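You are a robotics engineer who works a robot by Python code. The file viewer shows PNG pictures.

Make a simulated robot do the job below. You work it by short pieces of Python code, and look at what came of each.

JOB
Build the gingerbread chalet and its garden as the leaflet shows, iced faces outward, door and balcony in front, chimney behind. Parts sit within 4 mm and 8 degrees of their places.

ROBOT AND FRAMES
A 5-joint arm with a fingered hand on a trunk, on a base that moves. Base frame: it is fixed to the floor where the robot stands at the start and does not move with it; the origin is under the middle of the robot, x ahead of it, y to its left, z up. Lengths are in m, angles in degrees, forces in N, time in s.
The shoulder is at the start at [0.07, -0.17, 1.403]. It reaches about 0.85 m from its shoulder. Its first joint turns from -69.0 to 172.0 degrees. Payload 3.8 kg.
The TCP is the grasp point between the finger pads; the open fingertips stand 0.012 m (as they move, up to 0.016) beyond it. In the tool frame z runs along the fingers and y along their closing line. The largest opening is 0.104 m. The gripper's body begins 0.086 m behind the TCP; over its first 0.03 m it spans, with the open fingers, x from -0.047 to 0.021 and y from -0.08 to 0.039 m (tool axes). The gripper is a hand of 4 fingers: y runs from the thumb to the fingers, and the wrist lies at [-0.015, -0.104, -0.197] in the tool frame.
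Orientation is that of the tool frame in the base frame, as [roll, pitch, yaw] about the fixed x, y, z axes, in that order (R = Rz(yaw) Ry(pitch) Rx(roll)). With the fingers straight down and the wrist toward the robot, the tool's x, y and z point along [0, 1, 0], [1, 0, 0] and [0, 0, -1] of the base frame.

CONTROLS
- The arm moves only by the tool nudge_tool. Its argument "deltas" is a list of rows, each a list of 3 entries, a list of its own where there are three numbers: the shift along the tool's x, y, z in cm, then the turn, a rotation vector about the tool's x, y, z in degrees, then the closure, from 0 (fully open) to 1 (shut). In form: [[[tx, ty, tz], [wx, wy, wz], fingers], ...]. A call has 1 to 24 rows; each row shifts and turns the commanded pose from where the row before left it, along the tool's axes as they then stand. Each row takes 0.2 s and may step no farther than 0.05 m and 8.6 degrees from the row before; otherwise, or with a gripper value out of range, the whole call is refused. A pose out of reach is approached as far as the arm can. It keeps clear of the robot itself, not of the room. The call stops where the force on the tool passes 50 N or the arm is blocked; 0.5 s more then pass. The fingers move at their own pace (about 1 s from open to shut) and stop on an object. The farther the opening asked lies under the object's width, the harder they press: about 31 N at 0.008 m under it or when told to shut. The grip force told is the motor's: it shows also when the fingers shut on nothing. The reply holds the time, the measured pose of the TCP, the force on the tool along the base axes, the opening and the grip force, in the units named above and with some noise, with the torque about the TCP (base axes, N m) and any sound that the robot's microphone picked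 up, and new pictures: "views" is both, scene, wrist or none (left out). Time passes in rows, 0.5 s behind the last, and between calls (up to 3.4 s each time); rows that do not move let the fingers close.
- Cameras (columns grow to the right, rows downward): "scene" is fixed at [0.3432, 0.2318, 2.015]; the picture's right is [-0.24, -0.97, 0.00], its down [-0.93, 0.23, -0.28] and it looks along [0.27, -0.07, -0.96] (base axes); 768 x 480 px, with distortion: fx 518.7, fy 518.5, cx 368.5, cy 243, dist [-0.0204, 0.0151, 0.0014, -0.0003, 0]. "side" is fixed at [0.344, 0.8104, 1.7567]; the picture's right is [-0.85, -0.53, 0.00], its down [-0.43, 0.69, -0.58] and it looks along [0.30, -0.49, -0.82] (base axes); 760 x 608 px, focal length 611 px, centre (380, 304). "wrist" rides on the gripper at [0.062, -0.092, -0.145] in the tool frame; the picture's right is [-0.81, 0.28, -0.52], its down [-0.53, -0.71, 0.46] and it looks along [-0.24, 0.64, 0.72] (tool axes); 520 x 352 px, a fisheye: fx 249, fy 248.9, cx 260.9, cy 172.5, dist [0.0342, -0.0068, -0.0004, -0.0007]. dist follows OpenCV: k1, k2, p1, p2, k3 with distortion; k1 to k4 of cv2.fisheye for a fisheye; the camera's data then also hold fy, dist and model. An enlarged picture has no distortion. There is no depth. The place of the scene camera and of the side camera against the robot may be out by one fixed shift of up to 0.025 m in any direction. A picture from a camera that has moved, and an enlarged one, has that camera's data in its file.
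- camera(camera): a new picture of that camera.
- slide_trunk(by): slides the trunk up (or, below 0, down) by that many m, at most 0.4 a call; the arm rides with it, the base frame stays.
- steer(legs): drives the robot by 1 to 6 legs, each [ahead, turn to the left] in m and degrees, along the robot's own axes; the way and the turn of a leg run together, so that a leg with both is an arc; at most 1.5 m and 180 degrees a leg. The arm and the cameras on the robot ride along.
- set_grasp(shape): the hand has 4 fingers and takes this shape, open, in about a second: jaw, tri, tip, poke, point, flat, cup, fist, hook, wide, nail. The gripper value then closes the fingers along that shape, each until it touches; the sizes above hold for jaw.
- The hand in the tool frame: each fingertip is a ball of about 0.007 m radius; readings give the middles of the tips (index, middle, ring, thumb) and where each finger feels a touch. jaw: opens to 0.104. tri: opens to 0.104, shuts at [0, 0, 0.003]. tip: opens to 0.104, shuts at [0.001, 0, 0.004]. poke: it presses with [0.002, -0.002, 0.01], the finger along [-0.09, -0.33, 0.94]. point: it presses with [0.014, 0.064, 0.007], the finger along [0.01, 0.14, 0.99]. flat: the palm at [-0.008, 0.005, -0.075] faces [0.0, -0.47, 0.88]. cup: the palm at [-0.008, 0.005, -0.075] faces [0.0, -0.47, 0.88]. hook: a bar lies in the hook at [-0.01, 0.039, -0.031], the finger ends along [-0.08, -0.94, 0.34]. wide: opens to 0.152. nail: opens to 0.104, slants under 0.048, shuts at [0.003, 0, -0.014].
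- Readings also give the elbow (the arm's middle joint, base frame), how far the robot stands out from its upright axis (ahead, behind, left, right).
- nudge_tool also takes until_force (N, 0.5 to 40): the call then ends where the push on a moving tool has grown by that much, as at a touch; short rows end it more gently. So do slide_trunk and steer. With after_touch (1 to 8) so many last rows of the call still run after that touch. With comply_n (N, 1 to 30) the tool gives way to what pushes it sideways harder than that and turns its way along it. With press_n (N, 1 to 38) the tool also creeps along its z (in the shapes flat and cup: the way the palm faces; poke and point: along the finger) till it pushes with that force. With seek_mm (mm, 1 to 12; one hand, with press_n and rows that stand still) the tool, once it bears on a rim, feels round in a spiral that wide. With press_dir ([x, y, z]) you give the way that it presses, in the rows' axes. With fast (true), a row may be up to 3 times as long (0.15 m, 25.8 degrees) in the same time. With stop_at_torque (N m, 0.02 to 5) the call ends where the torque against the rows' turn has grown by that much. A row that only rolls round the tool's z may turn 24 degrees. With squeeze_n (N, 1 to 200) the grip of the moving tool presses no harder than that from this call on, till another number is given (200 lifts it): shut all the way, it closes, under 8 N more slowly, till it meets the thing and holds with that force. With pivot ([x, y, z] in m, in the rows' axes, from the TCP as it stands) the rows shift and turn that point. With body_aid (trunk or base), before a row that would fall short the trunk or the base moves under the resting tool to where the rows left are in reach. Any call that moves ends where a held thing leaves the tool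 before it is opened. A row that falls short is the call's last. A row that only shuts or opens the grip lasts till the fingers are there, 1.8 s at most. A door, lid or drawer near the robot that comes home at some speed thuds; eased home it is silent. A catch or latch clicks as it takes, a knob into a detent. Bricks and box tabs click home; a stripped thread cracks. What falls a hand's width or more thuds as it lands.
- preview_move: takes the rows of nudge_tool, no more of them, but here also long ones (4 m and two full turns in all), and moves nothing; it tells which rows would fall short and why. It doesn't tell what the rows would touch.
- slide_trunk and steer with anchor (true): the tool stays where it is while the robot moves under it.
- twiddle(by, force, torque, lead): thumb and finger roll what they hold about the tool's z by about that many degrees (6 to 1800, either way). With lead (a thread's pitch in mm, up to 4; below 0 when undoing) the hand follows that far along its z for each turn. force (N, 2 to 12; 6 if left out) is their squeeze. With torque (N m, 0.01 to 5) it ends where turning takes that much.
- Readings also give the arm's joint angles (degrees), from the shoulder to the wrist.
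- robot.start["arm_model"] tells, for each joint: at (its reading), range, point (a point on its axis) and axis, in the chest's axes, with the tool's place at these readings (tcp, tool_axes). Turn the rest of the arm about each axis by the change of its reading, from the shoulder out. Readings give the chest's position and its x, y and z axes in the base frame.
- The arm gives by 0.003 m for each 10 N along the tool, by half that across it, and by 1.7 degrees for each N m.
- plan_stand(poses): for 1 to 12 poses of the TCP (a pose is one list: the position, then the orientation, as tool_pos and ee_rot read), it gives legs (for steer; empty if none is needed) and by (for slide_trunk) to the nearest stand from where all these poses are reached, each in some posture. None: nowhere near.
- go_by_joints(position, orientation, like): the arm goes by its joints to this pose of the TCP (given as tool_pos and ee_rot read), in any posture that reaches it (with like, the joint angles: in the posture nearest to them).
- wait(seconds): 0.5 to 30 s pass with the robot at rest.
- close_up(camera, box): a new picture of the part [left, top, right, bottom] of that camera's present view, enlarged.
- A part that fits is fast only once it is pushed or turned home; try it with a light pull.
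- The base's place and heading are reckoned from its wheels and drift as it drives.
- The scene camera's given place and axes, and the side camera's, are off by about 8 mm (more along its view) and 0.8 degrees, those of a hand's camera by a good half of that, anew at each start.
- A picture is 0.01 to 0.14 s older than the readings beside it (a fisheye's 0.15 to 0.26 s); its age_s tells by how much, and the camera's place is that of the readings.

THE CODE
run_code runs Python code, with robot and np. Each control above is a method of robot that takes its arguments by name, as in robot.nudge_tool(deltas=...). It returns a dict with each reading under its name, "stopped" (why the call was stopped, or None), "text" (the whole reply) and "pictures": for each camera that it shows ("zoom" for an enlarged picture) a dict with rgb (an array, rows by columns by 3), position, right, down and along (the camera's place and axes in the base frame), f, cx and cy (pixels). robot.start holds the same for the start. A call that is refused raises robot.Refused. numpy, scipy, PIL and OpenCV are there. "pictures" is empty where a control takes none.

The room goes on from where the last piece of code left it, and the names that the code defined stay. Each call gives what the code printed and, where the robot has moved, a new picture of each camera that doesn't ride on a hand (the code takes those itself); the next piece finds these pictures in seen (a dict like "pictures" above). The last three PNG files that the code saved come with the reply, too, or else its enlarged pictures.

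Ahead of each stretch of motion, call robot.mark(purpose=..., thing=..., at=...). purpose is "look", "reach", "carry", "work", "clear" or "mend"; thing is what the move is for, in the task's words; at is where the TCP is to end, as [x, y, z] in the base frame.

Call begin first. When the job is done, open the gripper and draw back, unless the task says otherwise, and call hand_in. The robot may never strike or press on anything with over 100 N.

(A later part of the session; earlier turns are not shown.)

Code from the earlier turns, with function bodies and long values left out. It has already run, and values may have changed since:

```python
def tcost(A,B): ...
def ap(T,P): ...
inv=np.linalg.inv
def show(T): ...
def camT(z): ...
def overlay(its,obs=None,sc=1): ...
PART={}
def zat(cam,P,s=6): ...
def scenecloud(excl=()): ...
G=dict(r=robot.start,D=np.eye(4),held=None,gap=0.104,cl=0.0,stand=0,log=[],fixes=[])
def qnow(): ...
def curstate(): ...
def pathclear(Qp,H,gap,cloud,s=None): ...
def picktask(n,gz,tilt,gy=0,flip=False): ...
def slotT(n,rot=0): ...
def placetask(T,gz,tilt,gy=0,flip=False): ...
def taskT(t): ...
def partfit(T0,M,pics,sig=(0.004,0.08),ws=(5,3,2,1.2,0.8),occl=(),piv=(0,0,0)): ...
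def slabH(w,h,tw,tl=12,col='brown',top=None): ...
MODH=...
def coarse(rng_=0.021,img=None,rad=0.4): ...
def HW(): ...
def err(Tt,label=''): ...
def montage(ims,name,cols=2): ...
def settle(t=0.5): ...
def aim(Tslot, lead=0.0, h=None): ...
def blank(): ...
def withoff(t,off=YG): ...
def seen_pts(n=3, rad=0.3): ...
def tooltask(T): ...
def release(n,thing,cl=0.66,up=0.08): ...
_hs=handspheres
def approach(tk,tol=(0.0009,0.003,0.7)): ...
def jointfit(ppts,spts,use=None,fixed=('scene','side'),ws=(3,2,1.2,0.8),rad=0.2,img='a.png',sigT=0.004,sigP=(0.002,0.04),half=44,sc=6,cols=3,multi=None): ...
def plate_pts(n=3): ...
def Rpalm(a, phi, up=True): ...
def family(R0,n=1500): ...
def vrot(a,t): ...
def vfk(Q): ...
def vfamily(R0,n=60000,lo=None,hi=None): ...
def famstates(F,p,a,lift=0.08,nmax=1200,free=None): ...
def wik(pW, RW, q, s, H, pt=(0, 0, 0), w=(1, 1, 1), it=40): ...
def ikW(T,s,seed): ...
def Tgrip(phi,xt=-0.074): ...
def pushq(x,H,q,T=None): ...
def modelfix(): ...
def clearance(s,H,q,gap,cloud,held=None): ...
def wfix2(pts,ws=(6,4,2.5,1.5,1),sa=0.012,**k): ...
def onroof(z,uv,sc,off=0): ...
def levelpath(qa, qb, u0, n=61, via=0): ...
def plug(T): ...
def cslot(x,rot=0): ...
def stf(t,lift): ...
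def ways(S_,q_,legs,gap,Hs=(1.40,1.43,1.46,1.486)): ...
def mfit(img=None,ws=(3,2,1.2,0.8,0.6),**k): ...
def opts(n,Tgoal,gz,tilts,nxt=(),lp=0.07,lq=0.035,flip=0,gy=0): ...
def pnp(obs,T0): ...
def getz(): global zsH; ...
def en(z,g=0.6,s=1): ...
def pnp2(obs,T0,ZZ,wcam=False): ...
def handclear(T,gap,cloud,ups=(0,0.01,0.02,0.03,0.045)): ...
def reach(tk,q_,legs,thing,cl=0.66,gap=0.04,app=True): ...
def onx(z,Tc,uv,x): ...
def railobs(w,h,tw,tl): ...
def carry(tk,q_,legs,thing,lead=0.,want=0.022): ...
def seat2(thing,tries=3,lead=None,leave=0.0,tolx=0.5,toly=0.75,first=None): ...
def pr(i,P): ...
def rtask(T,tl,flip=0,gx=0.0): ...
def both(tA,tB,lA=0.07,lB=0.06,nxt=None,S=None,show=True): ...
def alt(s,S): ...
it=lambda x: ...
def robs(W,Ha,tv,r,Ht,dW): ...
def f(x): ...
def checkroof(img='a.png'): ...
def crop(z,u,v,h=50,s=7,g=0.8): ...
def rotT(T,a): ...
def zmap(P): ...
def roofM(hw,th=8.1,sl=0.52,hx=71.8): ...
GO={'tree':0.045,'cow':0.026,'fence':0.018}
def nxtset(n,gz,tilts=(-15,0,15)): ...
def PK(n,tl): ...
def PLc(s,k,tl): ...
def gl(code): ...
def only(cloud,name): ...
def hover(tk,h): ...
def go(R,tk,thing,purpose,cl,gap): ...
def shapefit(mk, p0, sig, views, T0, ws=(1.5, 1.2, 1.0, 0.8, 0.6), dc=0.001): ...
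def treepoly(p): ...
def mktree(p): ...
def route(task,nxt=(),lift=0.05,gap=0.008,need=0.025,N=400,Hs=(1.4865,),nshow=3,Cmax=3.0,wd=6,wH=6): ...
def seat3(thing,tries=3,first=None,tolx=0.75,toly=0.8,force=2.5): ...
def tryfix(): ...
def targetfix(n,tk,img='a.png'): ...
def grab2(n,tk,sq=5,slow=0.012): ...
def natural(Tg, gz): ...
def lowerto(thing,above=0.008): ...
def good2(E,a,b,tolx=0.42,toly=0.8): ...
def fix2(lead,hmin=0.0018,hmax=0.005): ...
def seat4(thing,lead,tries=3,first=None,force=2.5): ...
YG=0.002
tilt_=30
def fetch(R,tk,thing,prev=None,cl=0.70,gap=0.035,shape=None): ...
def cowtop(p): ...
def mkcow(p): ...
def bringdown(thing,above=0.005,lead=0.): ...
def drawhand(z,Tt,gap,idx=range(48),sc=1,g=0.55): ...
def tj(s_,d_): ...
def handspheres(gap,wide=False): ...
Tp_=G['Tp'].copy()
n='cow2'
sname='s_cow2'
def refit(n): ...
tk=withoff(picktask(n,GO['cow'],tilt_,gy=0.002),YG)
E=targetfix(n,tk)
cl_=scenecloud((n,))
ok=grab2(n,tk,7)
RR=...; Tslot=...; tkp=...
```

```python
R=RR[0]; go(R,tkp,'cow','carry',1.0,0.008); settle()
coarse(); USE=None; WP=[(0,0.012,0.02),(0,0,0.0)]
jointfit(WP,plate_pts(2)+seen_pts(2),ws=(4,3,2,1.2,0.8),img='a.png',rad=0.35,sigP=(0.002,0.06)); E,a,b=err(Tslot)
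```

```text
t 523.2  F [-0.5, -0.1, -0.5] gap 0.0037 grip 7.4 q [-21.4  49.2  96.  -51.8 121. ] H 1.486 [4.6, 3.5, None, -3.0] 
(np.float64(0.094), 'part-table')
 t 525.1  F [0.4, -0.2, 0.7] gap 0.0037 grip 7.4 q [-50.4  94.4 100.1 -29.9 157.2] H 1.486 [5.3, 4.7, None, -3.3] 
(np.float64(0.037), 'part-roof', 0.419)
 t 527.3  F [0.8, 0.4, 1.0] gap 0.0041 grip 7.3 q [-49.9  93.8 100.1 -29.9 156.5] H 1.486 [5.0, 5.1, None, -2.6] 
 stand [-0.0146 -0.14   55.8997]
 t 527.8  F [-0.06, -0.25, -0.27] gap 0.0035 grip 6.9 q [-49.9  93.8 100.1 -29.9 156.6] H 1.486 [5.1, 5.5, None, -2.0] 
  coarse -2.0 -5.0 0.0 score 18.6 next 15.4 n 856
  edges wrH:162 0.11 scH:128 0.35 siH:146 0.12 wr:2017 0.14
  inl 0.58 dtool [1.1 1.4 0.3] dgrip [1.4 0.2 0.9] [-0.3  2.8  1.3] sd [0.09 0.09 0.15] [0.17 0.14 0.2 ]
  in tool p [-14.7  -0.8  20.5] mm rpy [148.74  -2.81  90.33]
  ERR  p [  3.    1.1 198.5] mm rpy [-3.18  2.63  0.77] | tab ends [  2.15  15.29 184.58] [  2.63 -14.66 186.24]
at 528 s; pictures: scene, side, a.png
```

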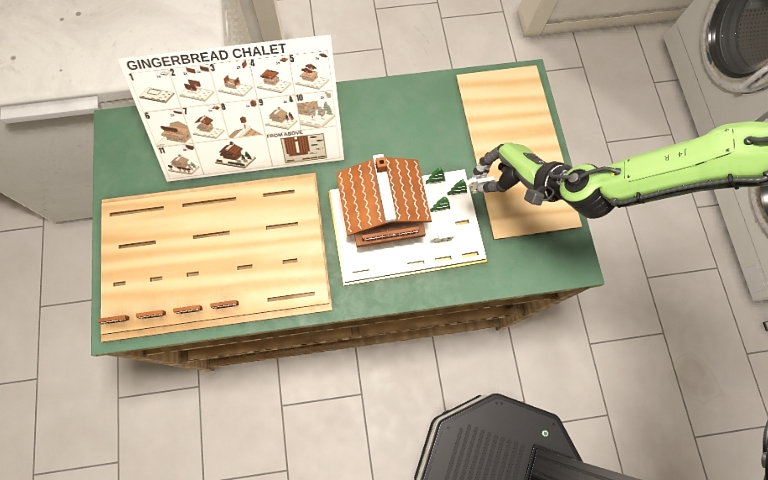

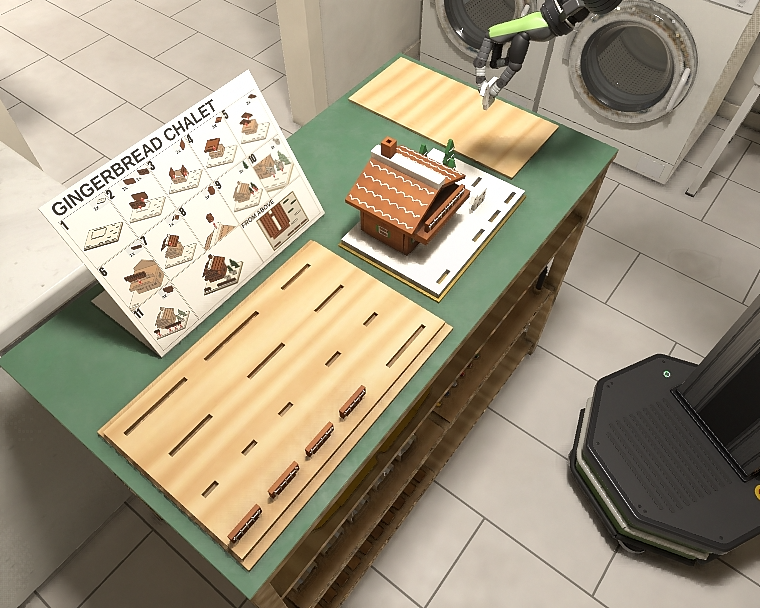

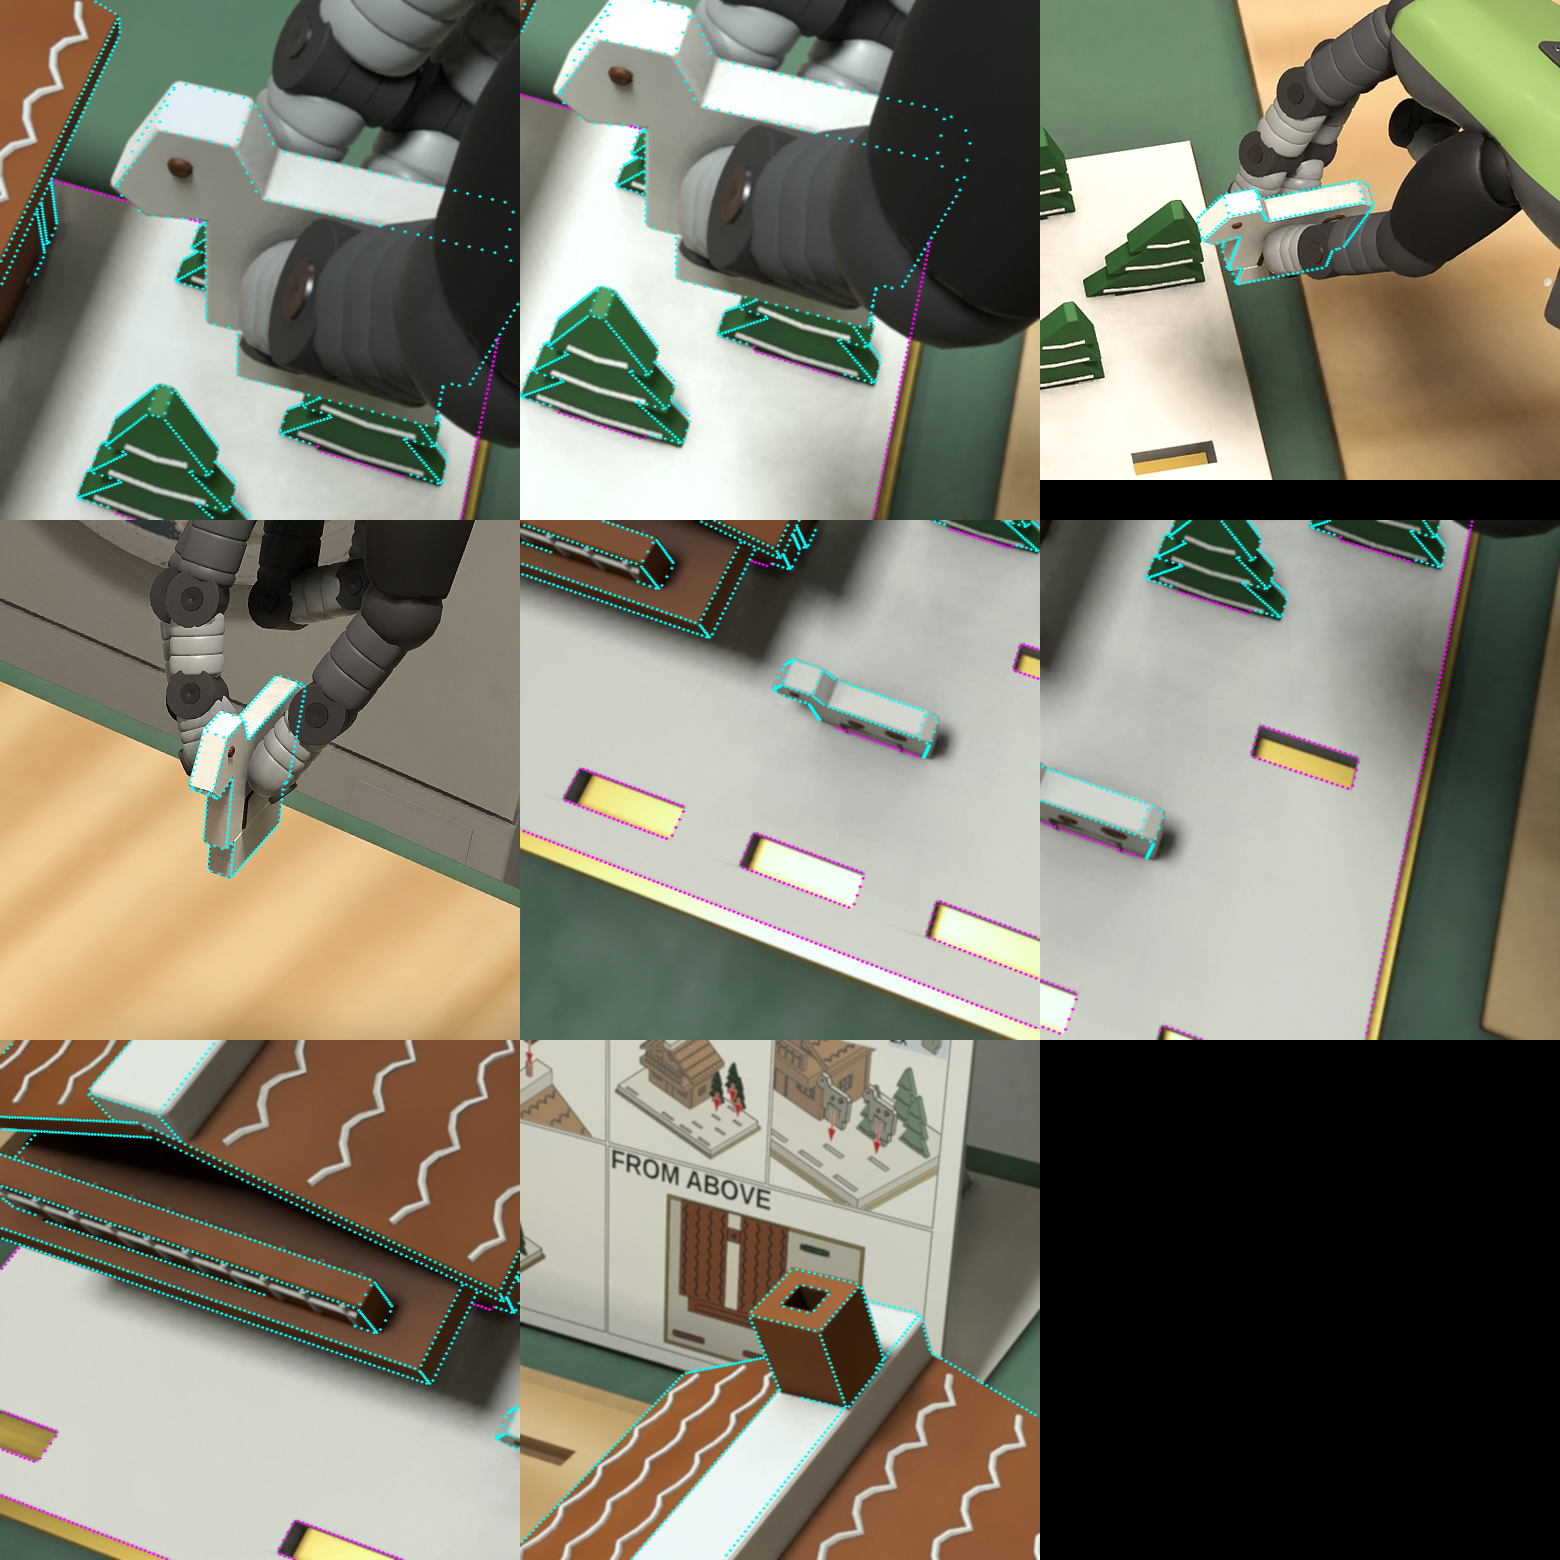

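```python
E,a,b=bringdown('cow',0.006,-3); USE=('plate',); SP=[]
ok=seat4('cow',-3,2,(E,a,b)); print(ok)
montage(overlay(G['its'])[:4],'a.png')
```

```text
q1 [-46.3  89.1 102.6 -34.5 150.6] dz -0.2007 (np.float64(20.9), np.int64(3), np.str_('t2'))
 t 528.7  F [0.2, 0.5, 0.3] gap 0.0035 grip 7.5 q [-46.8  89.7 102.5 -34.4 151.1] H 1.486 [5.2, 4.7, None, -3.4] 
 t 531.1  F [0.6, -0.4, 0.5] gap 0.0035 grip 7.0 q [-46.5  89.3 102.5 -34.3 150.7] H 1.304 [4.2, 5.1, None, -3.1] 
 t 531.6  F [0.33, -0.17, -0.11] gap 0.0035 grip 6.9 q [-46.5  89.2 102.5 -34.2 150.6] H 1.304 [5.5, 5.4, None, -3.3] 
  edges wrH:152 0.12 scH:104 0.18 siH:132 0.07 wr:442 0.02
  inl 0.67 dtool [-0.6  1.  -0.2] dgrip [ 0.3  0.1 -0.4] [0.3 0.  0.1] sd [0.1 0.1 0.2] [0.22 0.15 0.19]
  in tool p [-14.8  -0.5  20.9] mm rpy [149.06  -2.9   90.24]
  ERR  p [ 0.2  1.  18.5] mm rpy [-2.89  0.31  0.35] | tab ends [ 0.07 15.35  4.61] [  0.27 -14.61   6.12]
 t 533.4  F [0.5, -0.2, 0.2] gap 0.0042 grip 7.6 q [-46.5  89.2 102.4 -34.1 150.6] H 1.286 [3.8, 3.7, None, -4.5] 
  sank 18.0 of 18.5
  edges wrH:144 0.11 scH:75 0.16 siH:82 0.07 wr:395 0.02
  inl 0.63 dtool [-1.2  0.3 -0.8] dgrip [-0.7 -0.2  0.7] [-0.9 -0.5 -1.9] sd [0.17 0.14 0.24] [0.29 0.28 0.23]
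  in tool p [-14.7  -1.2  20.1] mm rpy [148.13  -1.47  91.58]
  ERR  p [0.1 0.8 1.3] mm rpy [-3.7  -0.37 -1.52] | tab ends [  0.55  14.93 -12.8 ] [ -0.26 -15.   -10.86]
True
at 533 s; pictures: scene, side, z.png, a.png
```

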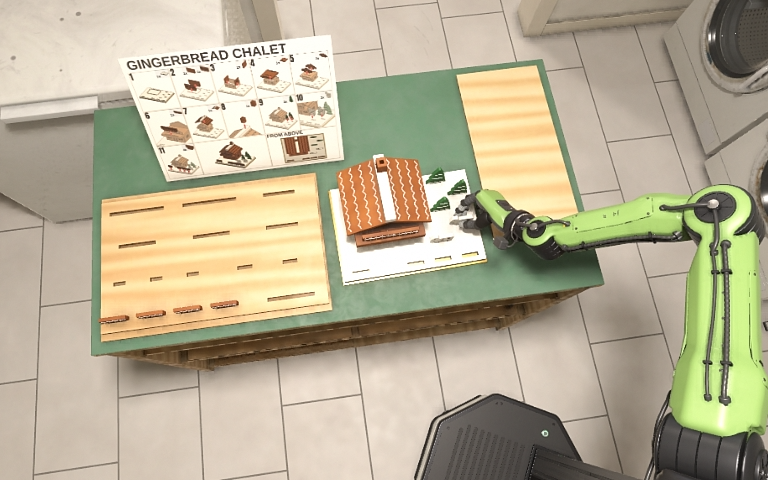

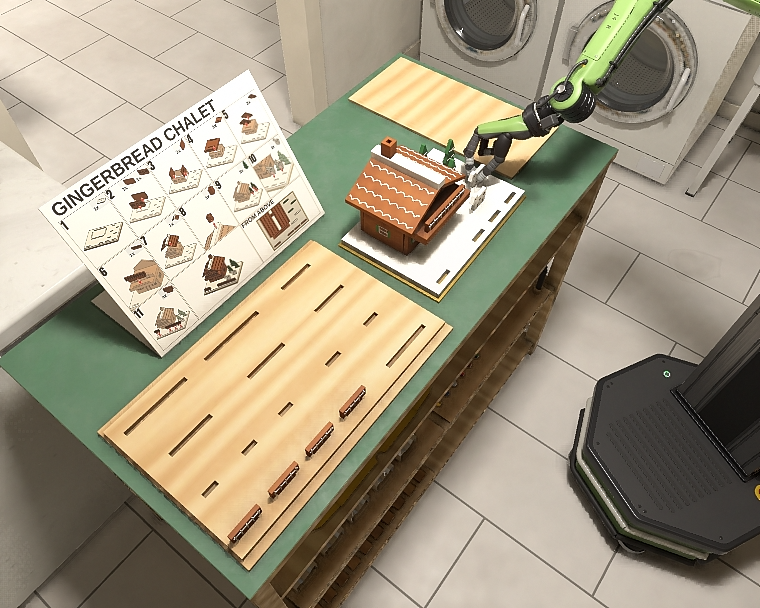

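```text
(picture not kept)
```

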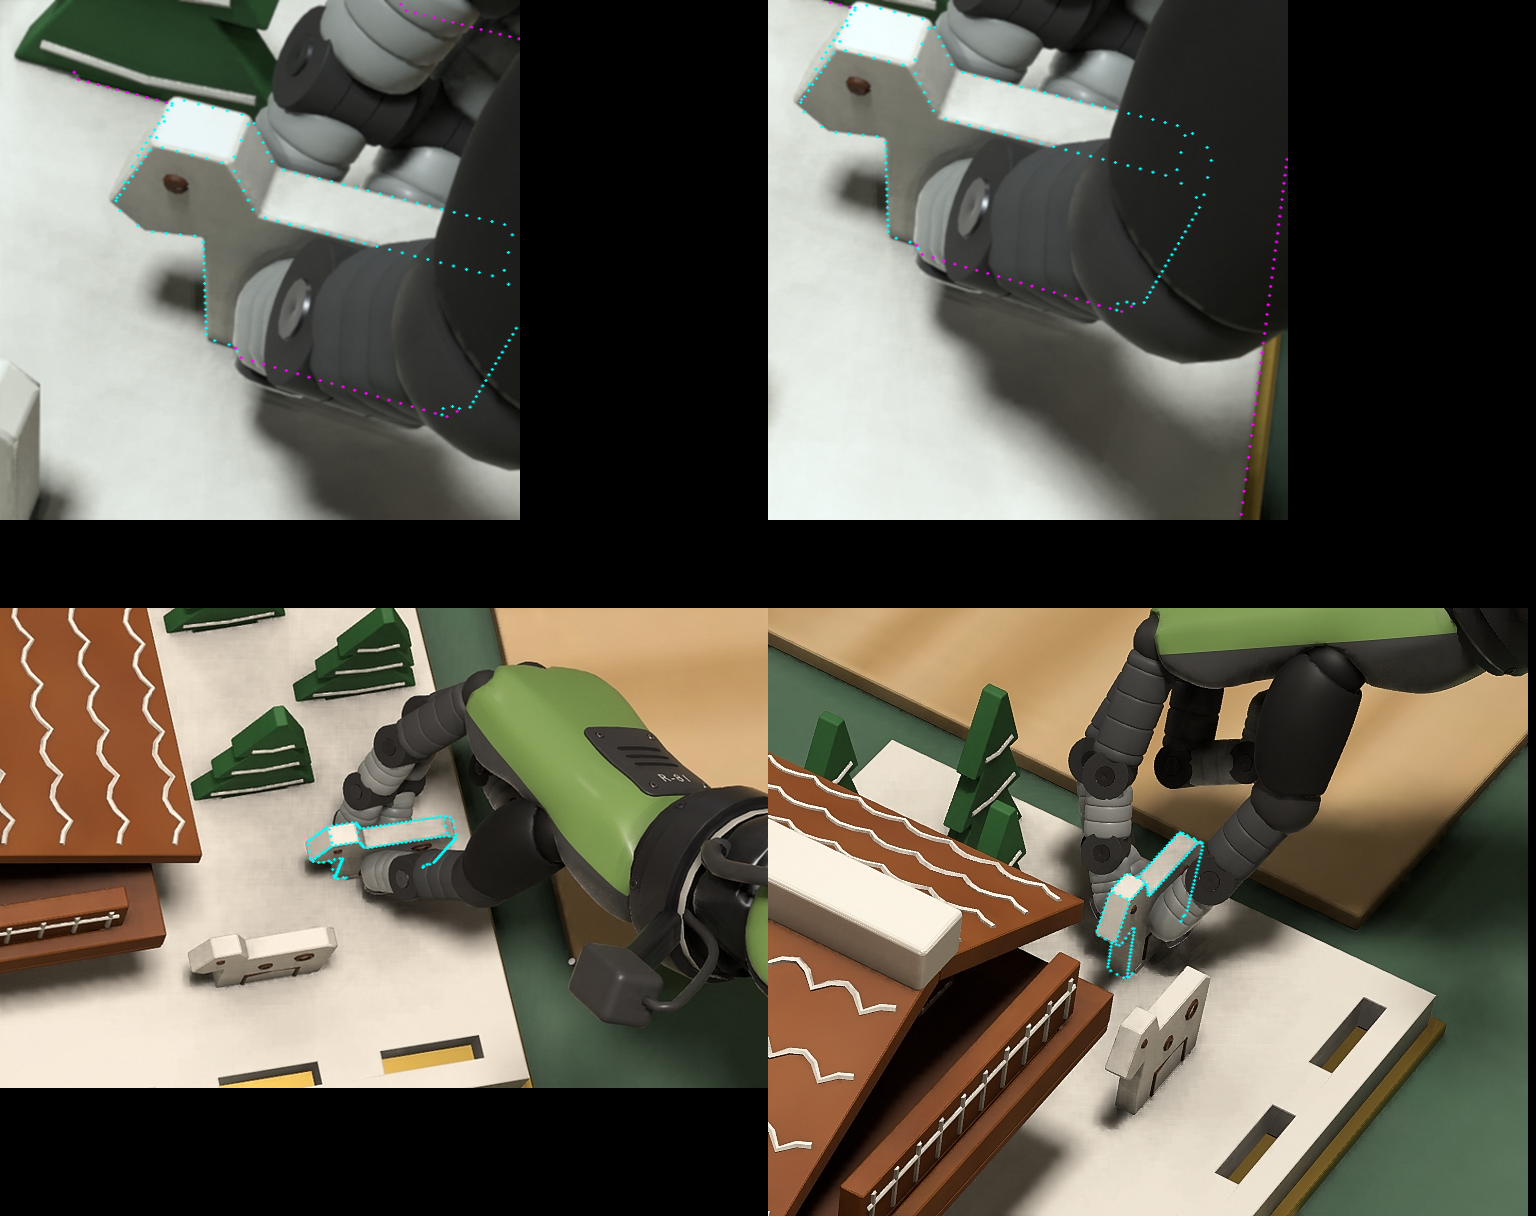

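```python
Tp_=G['Tp'].copy()
release('cow2','cow',cl=0.74,up=0.2); PART['cow2']['T']=Tslot.copy()
def ftask(T,tilt,gy,zt=0.0145,off=0.0005):
    t=withoff(placetask(T,zt,tilt,gy),off); t['p']=t['p']-0.0035*taskT(t)[:3,2]; return t
sh0=G['r']['shape']; cl_=scenecloud(('f1','f2','f3','f4'))
for s_ in ('s_f1','s_f2','s_f3','s_f4'):
  for sh in ('tri','tip'):
    G['r']['shape']=sh
    for gy in (-0.016,0,0.016):
        line=[]
        for tl in (-35,-25,-15,0,15,25,35):
            T=taskT(ftask(slotT(s_,0),tl,gy,zt=0.0145 if sh=='tri' else 0.016,off=0.0005 if sh=='tri' else 0.0015))
            h=handclear(T,0.012,cl_,ups=np.arange(0,0.15,0.004)); line.append('%d: %3.0f %s%d'%(tl,h[0],h[2][:4],h[1]))
        print(s_,sh,gy,' | '.join(line))
G['r']['shape']=sh0
```

```text
t 534.9  F [0.11, 0.03, 0.15] gap 0.0256 grip 0.1 q [-46.5  89.2 102.4 -34.1 150.6] H 1.286  
s_f1 tri -0.016 -35:  -9 ceil19 | -25:  -8 ceil19 | -15:  -8 ceil19 | 0:  -8 ceil19 | 15:  -8 ceil19 | 25:  -8 ceil19 | 35:  -8 ceil19
s_f1 tri 0 -35:  -3 ceil18 | -25:  -7 ceil19 | -15:  -8 ceil19 | 0:  -8 ceil19 | 15:  -8 ceil19 | 25:  -8 ceil19 | 35:  -8 ceil19
s_f1 tri 0.016 -35:   9 ceil15 | -25:   6 ceil17 | -15:   2 ceil18 | 0:  -6 ceil19 | 15:  -8 ceil19 | 25:  -8 ceil19 | 35:  -8 ceil19
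s_f1 tip -0.016 -35:   2 ceil21 | -25:   1 ceil22 | -15:   1 ceil21 | 0:   1 ceil21 | 15:  -0 ceil22 | 25:  -1 ceil35 | 35:  -1 ceil23
s_f1 tip 0 -35:   5 ceil19 | -25:   3 ceil19 | -15:   1 ceil21 | 0:   1 ceil21 | 15:  -0 ceil22 | 25:  -1 ceil35 | 35:  -1 ceil23
s_f1 tip 0.016 -35:  12 ceil31 | -25:   8 ceil33 | -15:   5 ceil33 | 0:   2 ceil21 | 15:  -0 ceil22 | 25:  -1 ceil35 | 35:  -1 ceil23
s_f2 tri -0.016 -35:  -8 ceil19 | -25:  -8 ceil19 | -15:  -8 ceil19 | 0:  -4 ceil19 | 15:  -2 cow118 | 25:  -6 cow119 | 35:  -7 cow119
s_f2 tri 0 -35:  -8 ceil19 | -25:  -8 ceil19 | -15:  -8 ceil19 | 0:  -8 ceil19 | 15:  -8 ceil19 | 25:  -6 ceil19 | 35:  -4 ceil18
s_f2 tri 0.016 -35:  -8 ceil19 | -25:  -8 ceil19 | -15:  -8 ceil19 | 0:  -8 ceil19 | 15:  -8 ceil19 | 25:  -8 ceil19 | 35:  -8 ceil19
s_f2 tip -0.016 -35:  -1 ceil11 | -25:   0 ceil10 | -15:   0 ceil10 | 0:   2 ceil9 | 15:   2 ceil9 | 25:   2 cow119 | 35:   1 cow119
s_f2 tip 0 -35:  -2 ceil11 | -25:   0 ceil10 | -15:   0 ceil10 | 0:   2 ceil21 | 15:   1 ceil22 | 25:   1 ceil10 | 35:   2 ceil9
s_f2 tip 0.016 -35:  -2 ceil11 | -25:   0 ceil10 | -15:   0 ceil10 | 0:   2 ceil21 | 15:   0 ceil22 | 25:   0 ceil22 | 35:   0 ceil10
s_f3 tri -0.016 -35:  -2 cow117 | -25:  -2 cow117 | -15:  -2 cow117 | 0:  -2 cow118 | 15:  -2 cow117 | 25:  -0 cow117 | 35:   1 cow117
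s_f3 tri 0 -35:  -5 cow118 | -25:  -2 cow117 | -15:  -2 cow117 | 0:  -2 cow118 | 15:  -6 cow118 | 25:  -7 cow118 | 35:  -6 cow118
s_f3 tri 0.016 -35:  -5 cow118 | -25:  -6 cow118 | -15:  -6 cow118 | 0:  -5 cow118 | 15:  -5 cow118 | 25:  -6 cow118 | 35:  -6 cow118
s_f3 tip -0.016 -35:  -1 ceil11 | -25:   3 cow17 | -15:   7 cow16 | 0:   7 cow119 | 15:   7 cow119 | 25:   8 cow16 | 35:   7 cow16
s_f3 tip 0 -35:  -1 ceil11 | -25:   1 ceil10 | -15:   4 cow17 | 0:   6 cow16 | 15:   5 cow119 | 25:   2 cow119 | 35:   1 cow119
s_f3 tip 0.016 -35:  -1 ceil11 | -25:   0 ceil10 | -15:   0 ceil10 | 0:   3 cow119 | 15:   5 cow16 | 25:   3 cow119 | 35:   1 cow119
s_f4 tri -0.016 -35:  14 cow19 | -25:  20 cow17 | -15:  26 cow17 | 0:  28 cow219 | 15:  29 cow219 | 25:  30 cow219 | 35:  32 cow219
s_f4 tri 0 -35:   4 cow17 | -25:   8 cow17 | -15:  14 cow16 | 0:  20 cow15 | 15:  25 cow13 | 25:  25 cow219 | 35:  25 cow219
s_f4 tri 0.016 -35:   3 cow17 | -25:   4 cow17 | -15:   6 cow16 | 0:  10 cow16 | 15:  14 cow15 | 25:  16 cow13 | 35:  18 cow13
s_f4 tip -0.016 -35:  19 cow19 | -25:  26 cow17 | -15:  32 cow17 | 0:  39 cow219 | 15:  40 cow219 | 25:  40 cow219 | 35:  41 cow219
s_f4 tip 0 -35:   8 cow17 | -25:  14 cow17 | -15:  19 cow17 | 0:  26 cow16 | 15:  31 cow13 | 25:  33 cow13 | 35:  34 cow10
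s_f4 tip 0.016 -35:   4 cow17 | -25:   6 cow16 | -15:   9 cow16 | 0:  14 cow15 | 15:  18 cow15 | 25:  20 cow13 | 35:  22 cow13
at 535 s; pictures: scene, side
```

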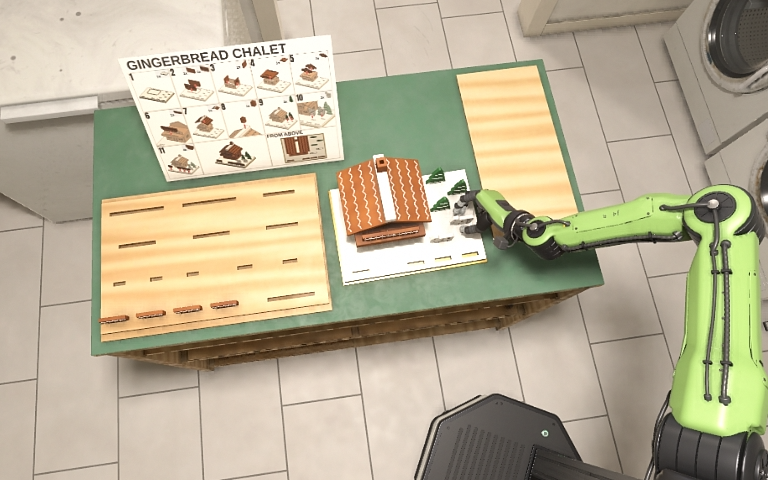

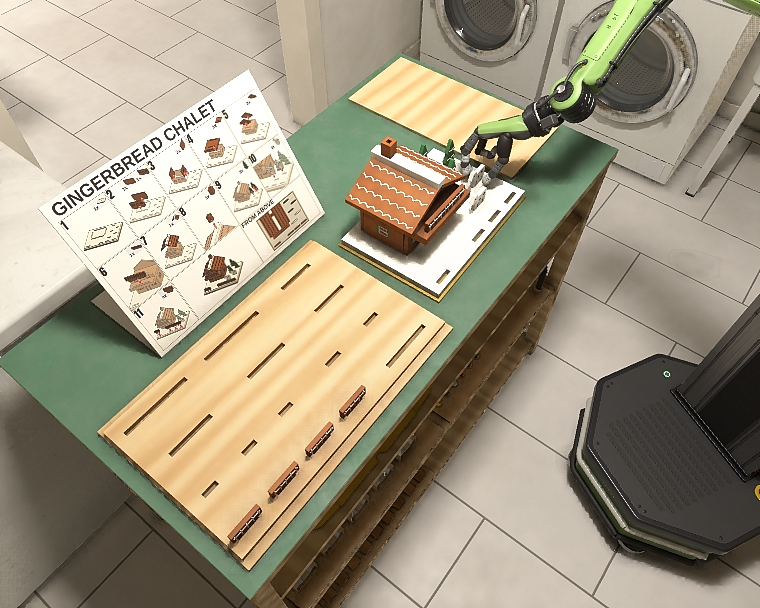

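```python
import itertools
FS={'s_f1':dict(sh='tri',tilt=-30,gy=0.0155,zt=0.0145,off=0.0005,lead=-2.0),'s_f4':dict(sh='tri',tilt=20,gy=0.0,zt=0.0145,off=0.0005,lead=-2.5),
    's_f2':dict(sh='tip',tilt=10,gy=-0.019,zt=0.0155,off=0.0015,lead=6.0),'s_f3':dict(sh='tip',tilt=12,gy=-0.016,zt=0.0155,off=0.0015,lead=5.5)}
def fpick(n,s): f=FS[s]; return ftask(PART[n]['T'],f['tilt'],f['gy'],f['zt'],f['off'])
def fplace(s): f=FS[s]; return ftask(slotT(s,0),f['tilt']+f['lead'],f['gy'],f['zt'],f['off'])
FP={(n_,s_):stf(fpick(n_,s_),0.06) for n_ in ('f1','f2','f3','f4') for s_ in FS}; FQ={s_:stf(fplace(s_),0.05) for s_ in FS}
print({k:len(v['S']) for k,v in FP.items()},{k:len(v['S']) for k,v in FQ.items()})
TCc={}
def tcc(ka,A,kb,B):
    if (ka,kb) not in TCc: TCc[ka,kb]=tcost(A,B)
    return TCc[ka,kb]
cs=curstate(); res_=[]
for so in [('s_f4','s_f1','s_f2','s_f3'),('s_f1','s_f4','s_f2','s_f3'),('s_f1','s_f2','s_f3','s_f4'),('s_f4','s_f2','s_f3','s_f1')]:
    for po in itertools.permutations(('f1','f2','f3','f4')):
        val=np.zeros(1); pk,pA='cur',cs; bad=False
        for n_,s_ in zip(po,so):
            for k,B in (((n_,s_),FP[n_,s_]),(s_,FQ[s_])):
                if not len(B['S']): bad=True; break
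                val=(val[:,None]+tcc(pk,pA,k,B)).min(0)+B['C']; pk,pA=k,B
            if bad: break
        if not bad: res_.append((round(val.min(),1),so,po))
res_.sort()
for so in set(r[1] for r in res_): print([r for r in res_ if r[1]==so][:2])
```

```text
{('f1', 's_f1'): 536, ('f1', 's_f4'): 433, ('f1', 's_f2'): 403, ('f1', 's_f3'): 396, ('f2', 's_f1'): 421, ('f2', 's_f4'): 420, ('f2', 's_f2'): 375, ('f2', 's_f3'): 375, ('f3', 's_f1'): 352, ('f3', 's_f4'): 476, ('f3', 's_f2'): 433, ('f3', 's_f3'): 448, ('f4', 's_f1'): 326, ('f4', 's_f4'): 629, ('f4', 's_f2'): 578, ('f4', 's_f3'): 591} {'s_f1': 688, 's_f4': 675, 's_f2': 692, 's_f3': 680}
[(np.float64(46.9), ('s_f4', 's_f2', 's_f3', 's_f1'), ('f4', 'f3', 'f2', 'f1')), (np.float64(47.1), ('s_f4', 's_f2', 's_f3', 's_f1'), ('f4', 'f2', 'f3', 'f1'))]
[(np.float64(45.5), ('s_f4', 's_f1', 's_f2', 's_f3'), ('f4', 'f2', 'f1', 'f3')), (np.float64(45.8), ('s_f4', 's_f1', 's_f2', 's_f3'), ('f4', 'f1', 'f2', 'f3'))]
[(np.float64(46.7), ('s_f1', 's_f2', 's_f3', 's_f4'), ('f1', 'f3', 'f2', 'f4')), (np.float64(46.7), ('s_f1', 's_f2', 's_f3', 's_f4'), ('f2', 'f1', 'f3', 'f4'))]
[(np.float64(47.0), ('s_f1', 's_f4', 's_f2', 's_f3'), ('f1', 'f2', 'f4', 'f3')), (np.float64(47.2), ('s_f1', 's_f4', 's_f2', 's_f3'), ('f3', 'f1', 'f4', 'f2'))]
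at 535 s; pictures: none, as the robot has not moved
```

```python
PLAN=[('f4','s_f4'),('f2','s_f1'),('f1','s_f2'),('f3','s_f3')]
n,sname=PLAN[0]; refit(n); tk=fpick(n,sname); print(handclear(taskT(tk),0.033,scenecloud((n,)),ups=np.arange(0,0.1,0.005)))
RR=route(tk,[FQ[sname],FP[PLAN[1]]],lift=0.06,gap=0.03,N=800,Hs=(1.43,1.46,1.4865))
```

```text
edges sc:108 0.07 si:104 0.04
f4 p [-0.1  0.  -0. ] mm rpy [0.07 0.26 0.  ]
(np.float64(38.6), np.int64(0), np.str_('f3'))
  21.1 (best 20.7) drive first H 1.46 [ 0.063  0.127 90.819] [-22.  46.  91. -63. 124.] Hp 1.424 C 1.1 det 0.25 [[0.285, 35.0]] 0.036 hand-roof 0.029 hand-f4
  21.1 (best 20.7) drive first H 1.46 [ 0.065  0.111 88.319] [-17.  43.  93. -67. 118.] Hp 1.407 C 1.5 det 0.18 [[0.27, 32.5]] 0.036 hand-roof 0.044 hand-f4
  21.1 (best 20.7) drive first H 1.46 [ 0.069  0.125 88.319] [-20.  45.  95. -67. 120.] Hp 1.406 C 1.4 det 0.20 [[0.285, 32.5]] 0.036 hand-roof 0.044 hand-f4
at 535 s; pictures: 1844_zoom.png, 1845_zoom.png
```

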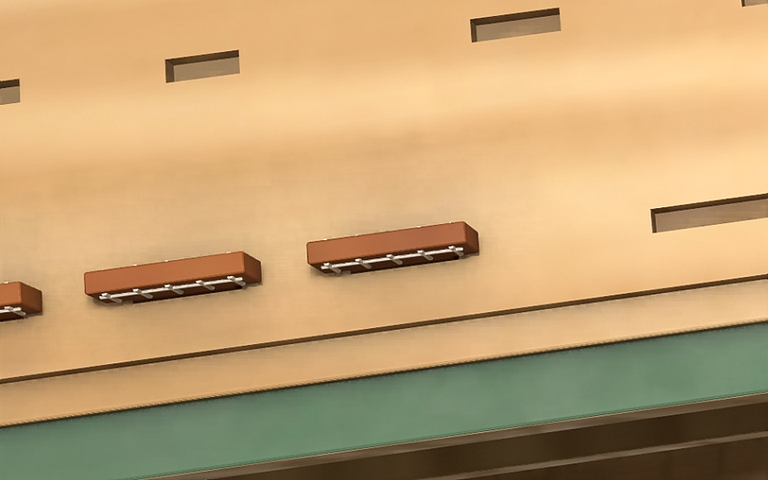

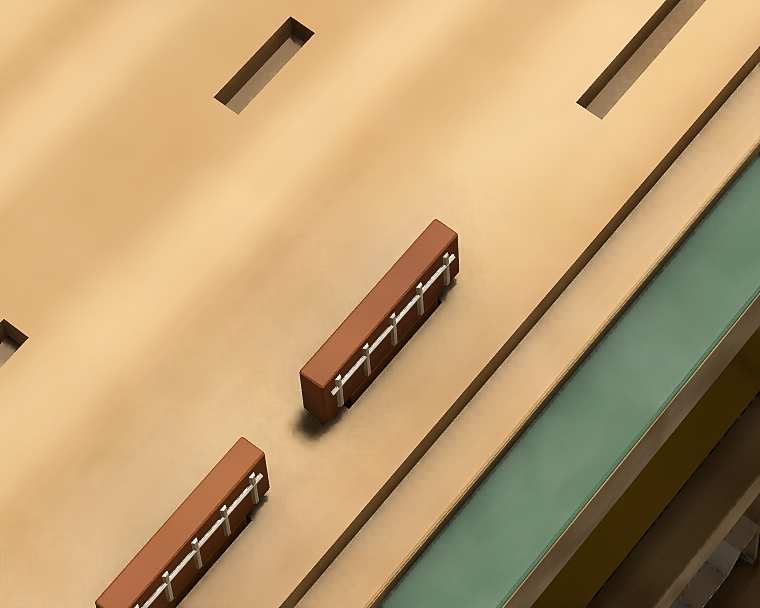

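```python
fetch(RR[1],tk,'fence','cow2',cl=0.70)
E=targetfix(n,tk)
cl_=scenecloud((n,)); print([pathclear(np.array([qnow()]),HW()-E[2,3]+h,0.033,cl_) for h in (0,0.02,0.04)])
```

```text
t 537.5  F [-0.3, 1.0, 0.7] gap 0.0257 grip 0.1 q [-46.7  89.5 102.5 -34.2 150.9] H 1.460  
  edges sc:119 0.14 si:109 0.11
  PLACED cow2 p [0.1 1.4 1. ] mm rpy [-1.67 -0.27 -0.59] sd [0.21 0.28 0.45] [0.51 0.42 0.24]
 t 539.9  F [-1.0, 0.7, -0.2] gap 0.0257 grip 0.0 q [-46.7  89.6 102.4 -34.2 151. ] H 1.460  
 stand [ 0.0627  0.1152 88.5493]
  coarse 2.0 -2.0 0.3 score 19.7 next 14.9 n 144
  wfix n 323 med 0.08 x [-0.8  1.1  0.1] [-0.01 -0.02 -0.2 ] sd [0.52 0.44 0.54]
  path via [0. 0. 0. 0. 0. 0. 0. 0. 0. 0.] pen 0.000 (np.float64(0.039), 'hand-f4')
 t 541.8  F [0.6, -0.3, 0.1] gap 0.0291 grip 0.1 q [-17.4  43.7  92.8 -66.8 118.3] H 1.460  
 t 542.3  F [0.01, -0.29, 0.09] gap 0.0291 grip 0.0 q [-17.4  43.7  92.8 -66.7 118.4] H 1.460  
  coarse -1.0 3.0 0.0 score 23.8 next 17.9 n 122
  wfix n 290 med 0.10 x [-0.1  0.6  0.6] [-0.04  0.04 -0.03] sd [0.33 0.15 0.57]
  wfix n 339 med 0.12 x [0.1 0.  0. ] [-0.05  0.07  0.02] sd [0.29 0.12 0.5 ]
  off [-2.1  2.  51.9]
[(np.float64(0.006), 'hand-table'), (np.float64(0.026), 'hand-table'), (np.float64(0.046), 'hand-table')]
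at 542 s; pictures: scene, side, b.png, a.png
```

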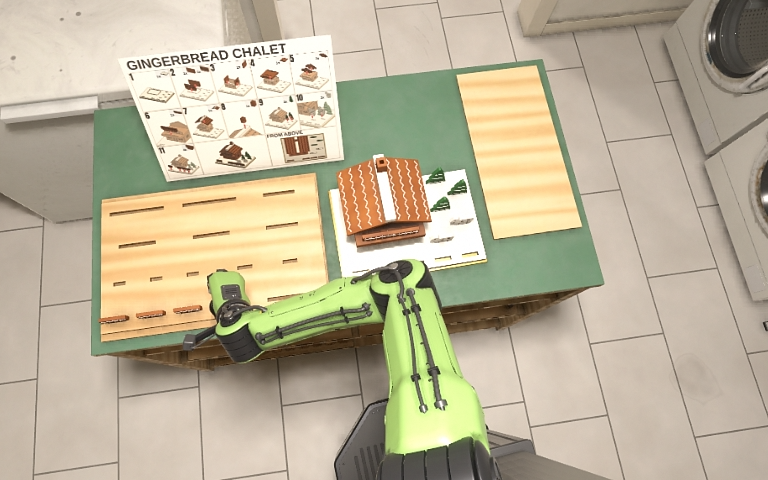

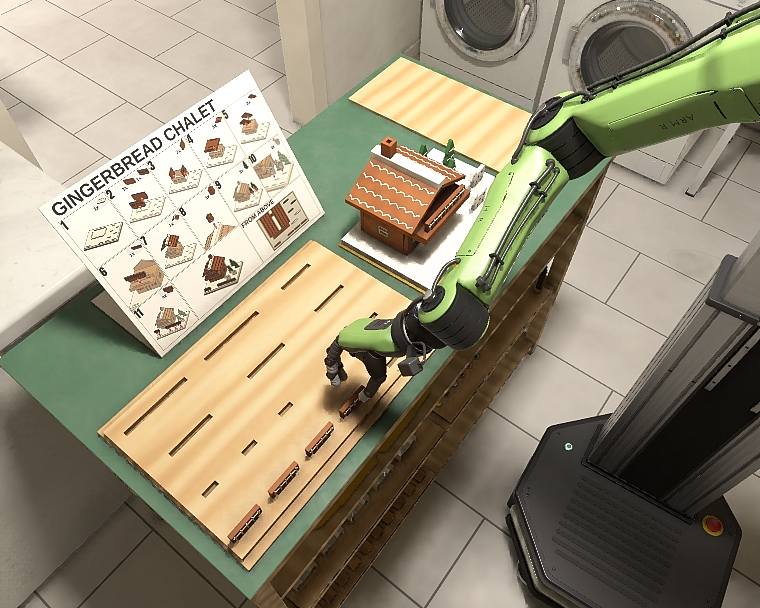

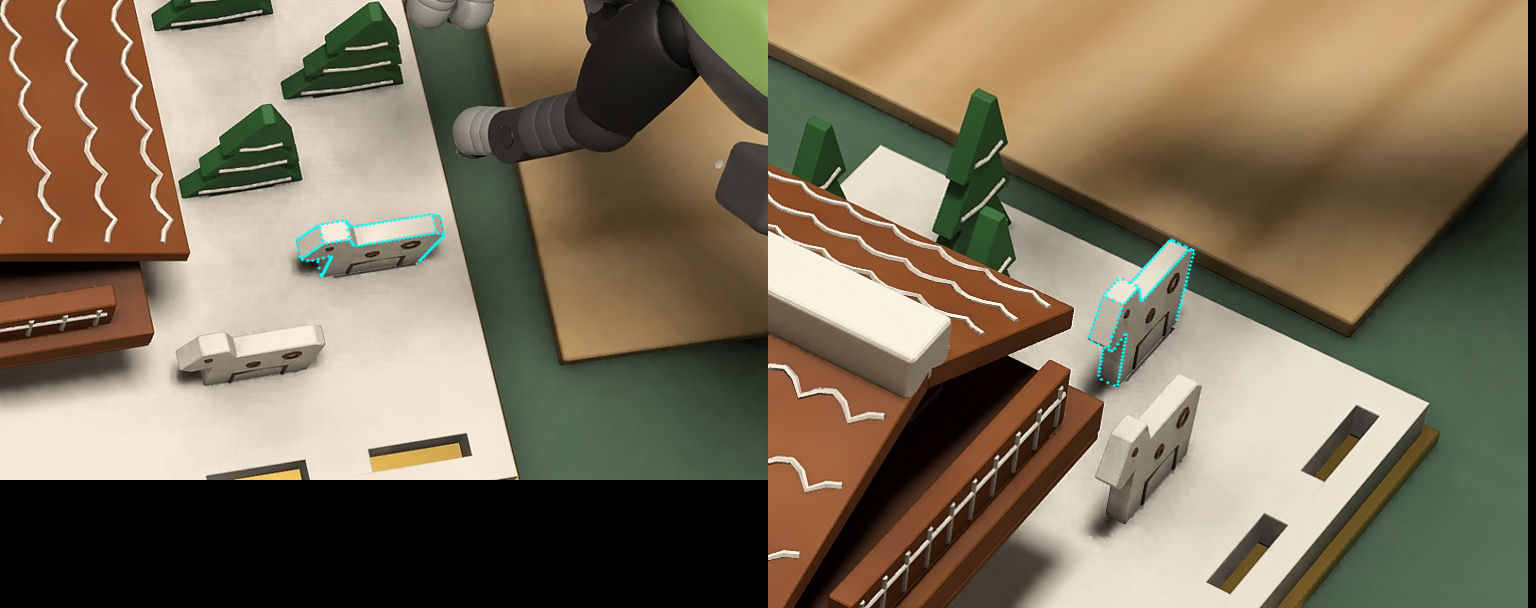

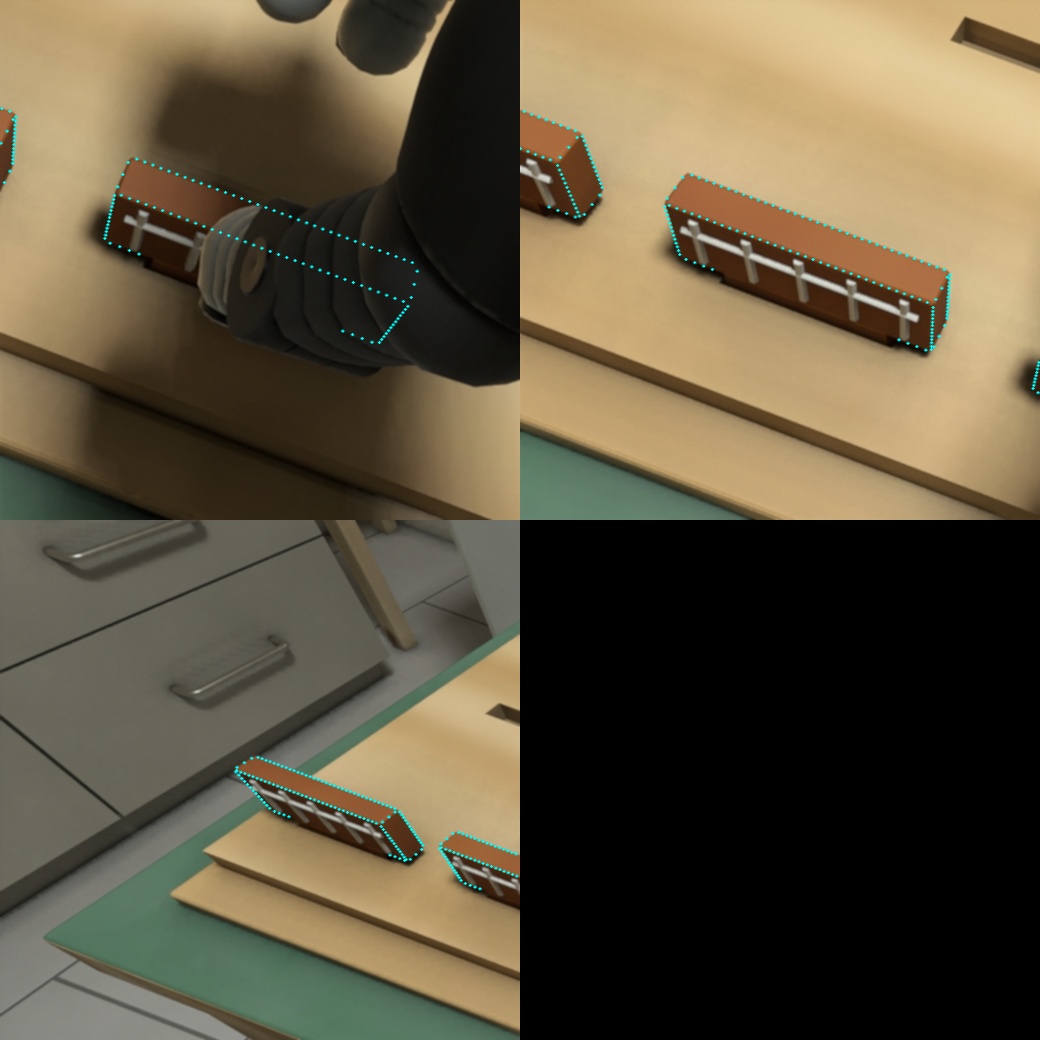

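```python
approach(tk); ok=grab2(n,tk,7); print(ok,G['r']['touch'])
MFh=slabH(56,22,36,13.4,'brown'); MFh.tl=13.2; MODH['fence']=MFh; G['held']=(MFh,G['held'][1])
if ok:
    Tslot=slotT(sname,0); tkp=tooltask(aim(Tslot,FS[sname]['lead'])@inv(G['held'][1])); print(show(G['held'][1]))
    RR=route(tkp,[FP[PLAN[1]],FQ[PLAN[1][1]]],N=1200,Hs=(1.45,1.4865),need=0.022)
```

```text
off across -2.1 along 2.0 up 51.9 mm, turn 0.23
 t 543.0  F [-0.5, -0.7, -0.2] gap 0.0291 grip 0.1 q [-17.9  44.1  92.7 -66.2 118.9] H 1.460  
 t 544.2  F [0.3, -0.1, 0.5] gap 0.0291 grip 0.1 q [-17.8  44.   92.6 -66.2 118.7] H 1.408  
 t 545.7  F [0.05, -0.17, 0.5] gap 0.0 grip 7.2 q [-17.8  44.   92.6 -66.2 118.7] H 1.408 [3.5, 4.1, None, -4.3] 
  tips [[0.0101, 0.008, 0.005], [-0.0091, 0.0086, 0.004], [-0.0251, -0.0067, -0.0578], [0.0003, -0.0104, 0.0049]]
True [[0.01, 0.0035, 0.0048], [-0.0103, 0.0041, 0.0048], None, [0.0002, -0.0043, 0.0034]]
p [-4.9 -0.6 17.1] mm rpy [160.07  -0.25  90.09]
  19.2 (best 18.1) arm first H 1.4865 [ 0.031 -0.281 80.   ] [-38.  54. 105. -60. 127.] Hp 1.399 C 1.8 det 0.00 [[-0.3965, -7.03]] 0.022 hand-rail 0.054 part-f3
  19.8 (best 18.1) arm first H 1.45 [ 0.054 -0.343 84.   ] [-30.  48. 104. -67. 122.] Hp 1.398 C 1.5 det 0.01 [[-0.4578, 0.0], [0.0, -4.74]] 0.028 hand-ceil 0.029 part-table
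  20.0 (best 18.1) arm first H 1.45 [ 0.051 -0.373 84.   ] [-23.  45. 101. -69. 116.] Hp 1.399 C 1.6 det 0.02 [[-0.4877, -0.44], [0.0, -4.22]] 0.026 hand-ceil 0.029 part-table
at 546 s; pictures: scene, side
```

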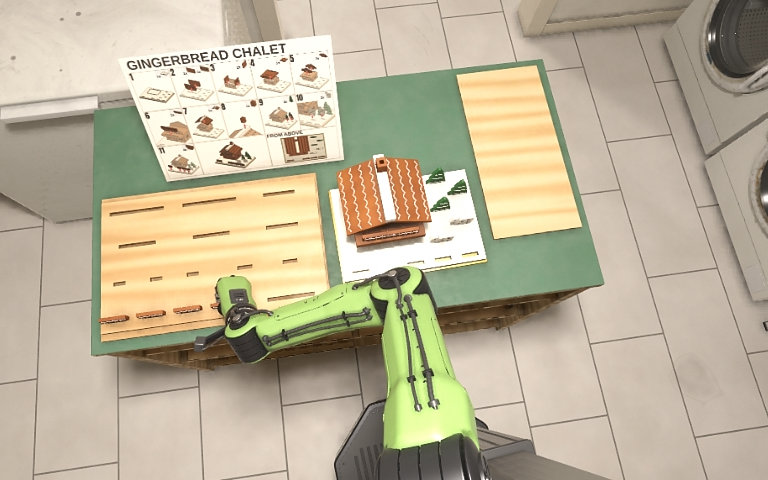

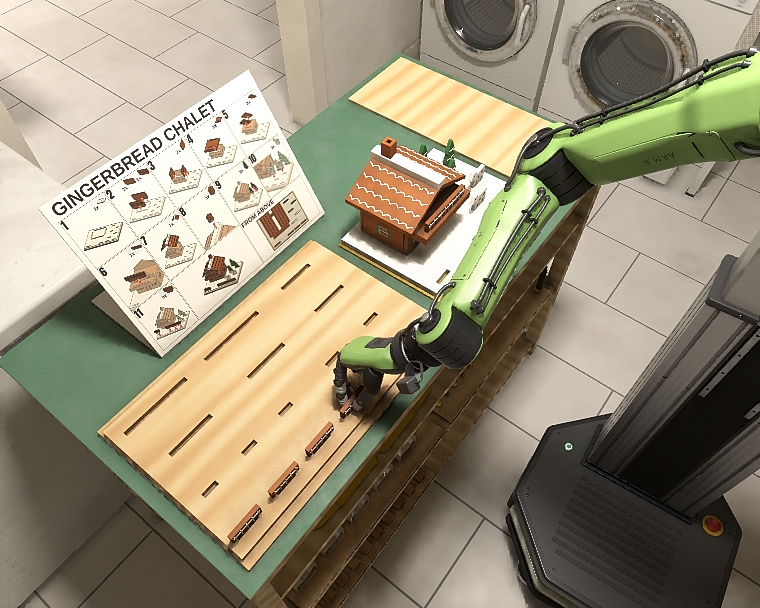

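```python
R=RR[0]; go(R,tkp,'fence','carry',1.0,0.008); settle()
coarse(); USE=None; WP=[(0,0.012,0.005),(0,-0.012,0.005)]
jointfit(WP,plate_pts(2)+seen_pts(2),ws=(4,3,2,1.2,0.8),img='a.png',rad=0.35,sigP=(0.002,0.06)); E,a,b=err(Tslot)
```

```text
t 547.2  F [0.6, 0.2, -0.7] gap 0.0 grip 6.6 q [-17.7  44.   92.6 -66.3 118.7] H 1.486 [2.7, 5.0, None, -3.7] 
(np.float64(0.054), 'part-f3')
 t 548.4  F [-0.9, -0.2, 0.5] gap 0.0 grip 7.4 q [-37.9  54.3 105.2 -60.8 127.9] H 1.486 [2.4, 5.0, None, -4.9] 
(np.float64(0.024), 'hand-rail', 0.418)
 t 551.0  F [-0.2, 0.4, -0.5] gap 0.0 grip 7.0 q [-37.8  54.2 105.1 -60.7 127.7] H 1.486 [3.0, 4.8, None, -4.3] 
 stand [ 0.0321 -0.2744 81.2448]
 t 551.5  F [-0.27, 0.11, -0.23] gap 0.0 grip 7.1 q [-37.8  54.2 105.1 -60.7 127.8] H 1.486 [2.9, 4.9, None, -4.1] 
  coarse -1.0 -3.0 0.0 score 20.3 next 17.0 n 964
  edges wrH:112 0.08 scH:45 0.22 siH:67 0.16 wr:1236 0.08
  inl 0.56 dtool [ 1.  -0.  -0.1] dgrip [ 0.4 -0.2  0.8] [-0.5 -3.   4. ] sd [0.11 0.13 0.34] [0.41 0.21 0.23]
  in tool p [-4.9 -0.1 16.3] mm rpy [159.49   1.18  85.35]
  ERR  p [-5.7 13.3 90.3] mm rpy [-3.08 -2.57  5.17] | tab ends [-6.61 30.57 76.19] [-3.46 -5.24 78.12]
at 552 s; pictures: scene, side, a.png
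```

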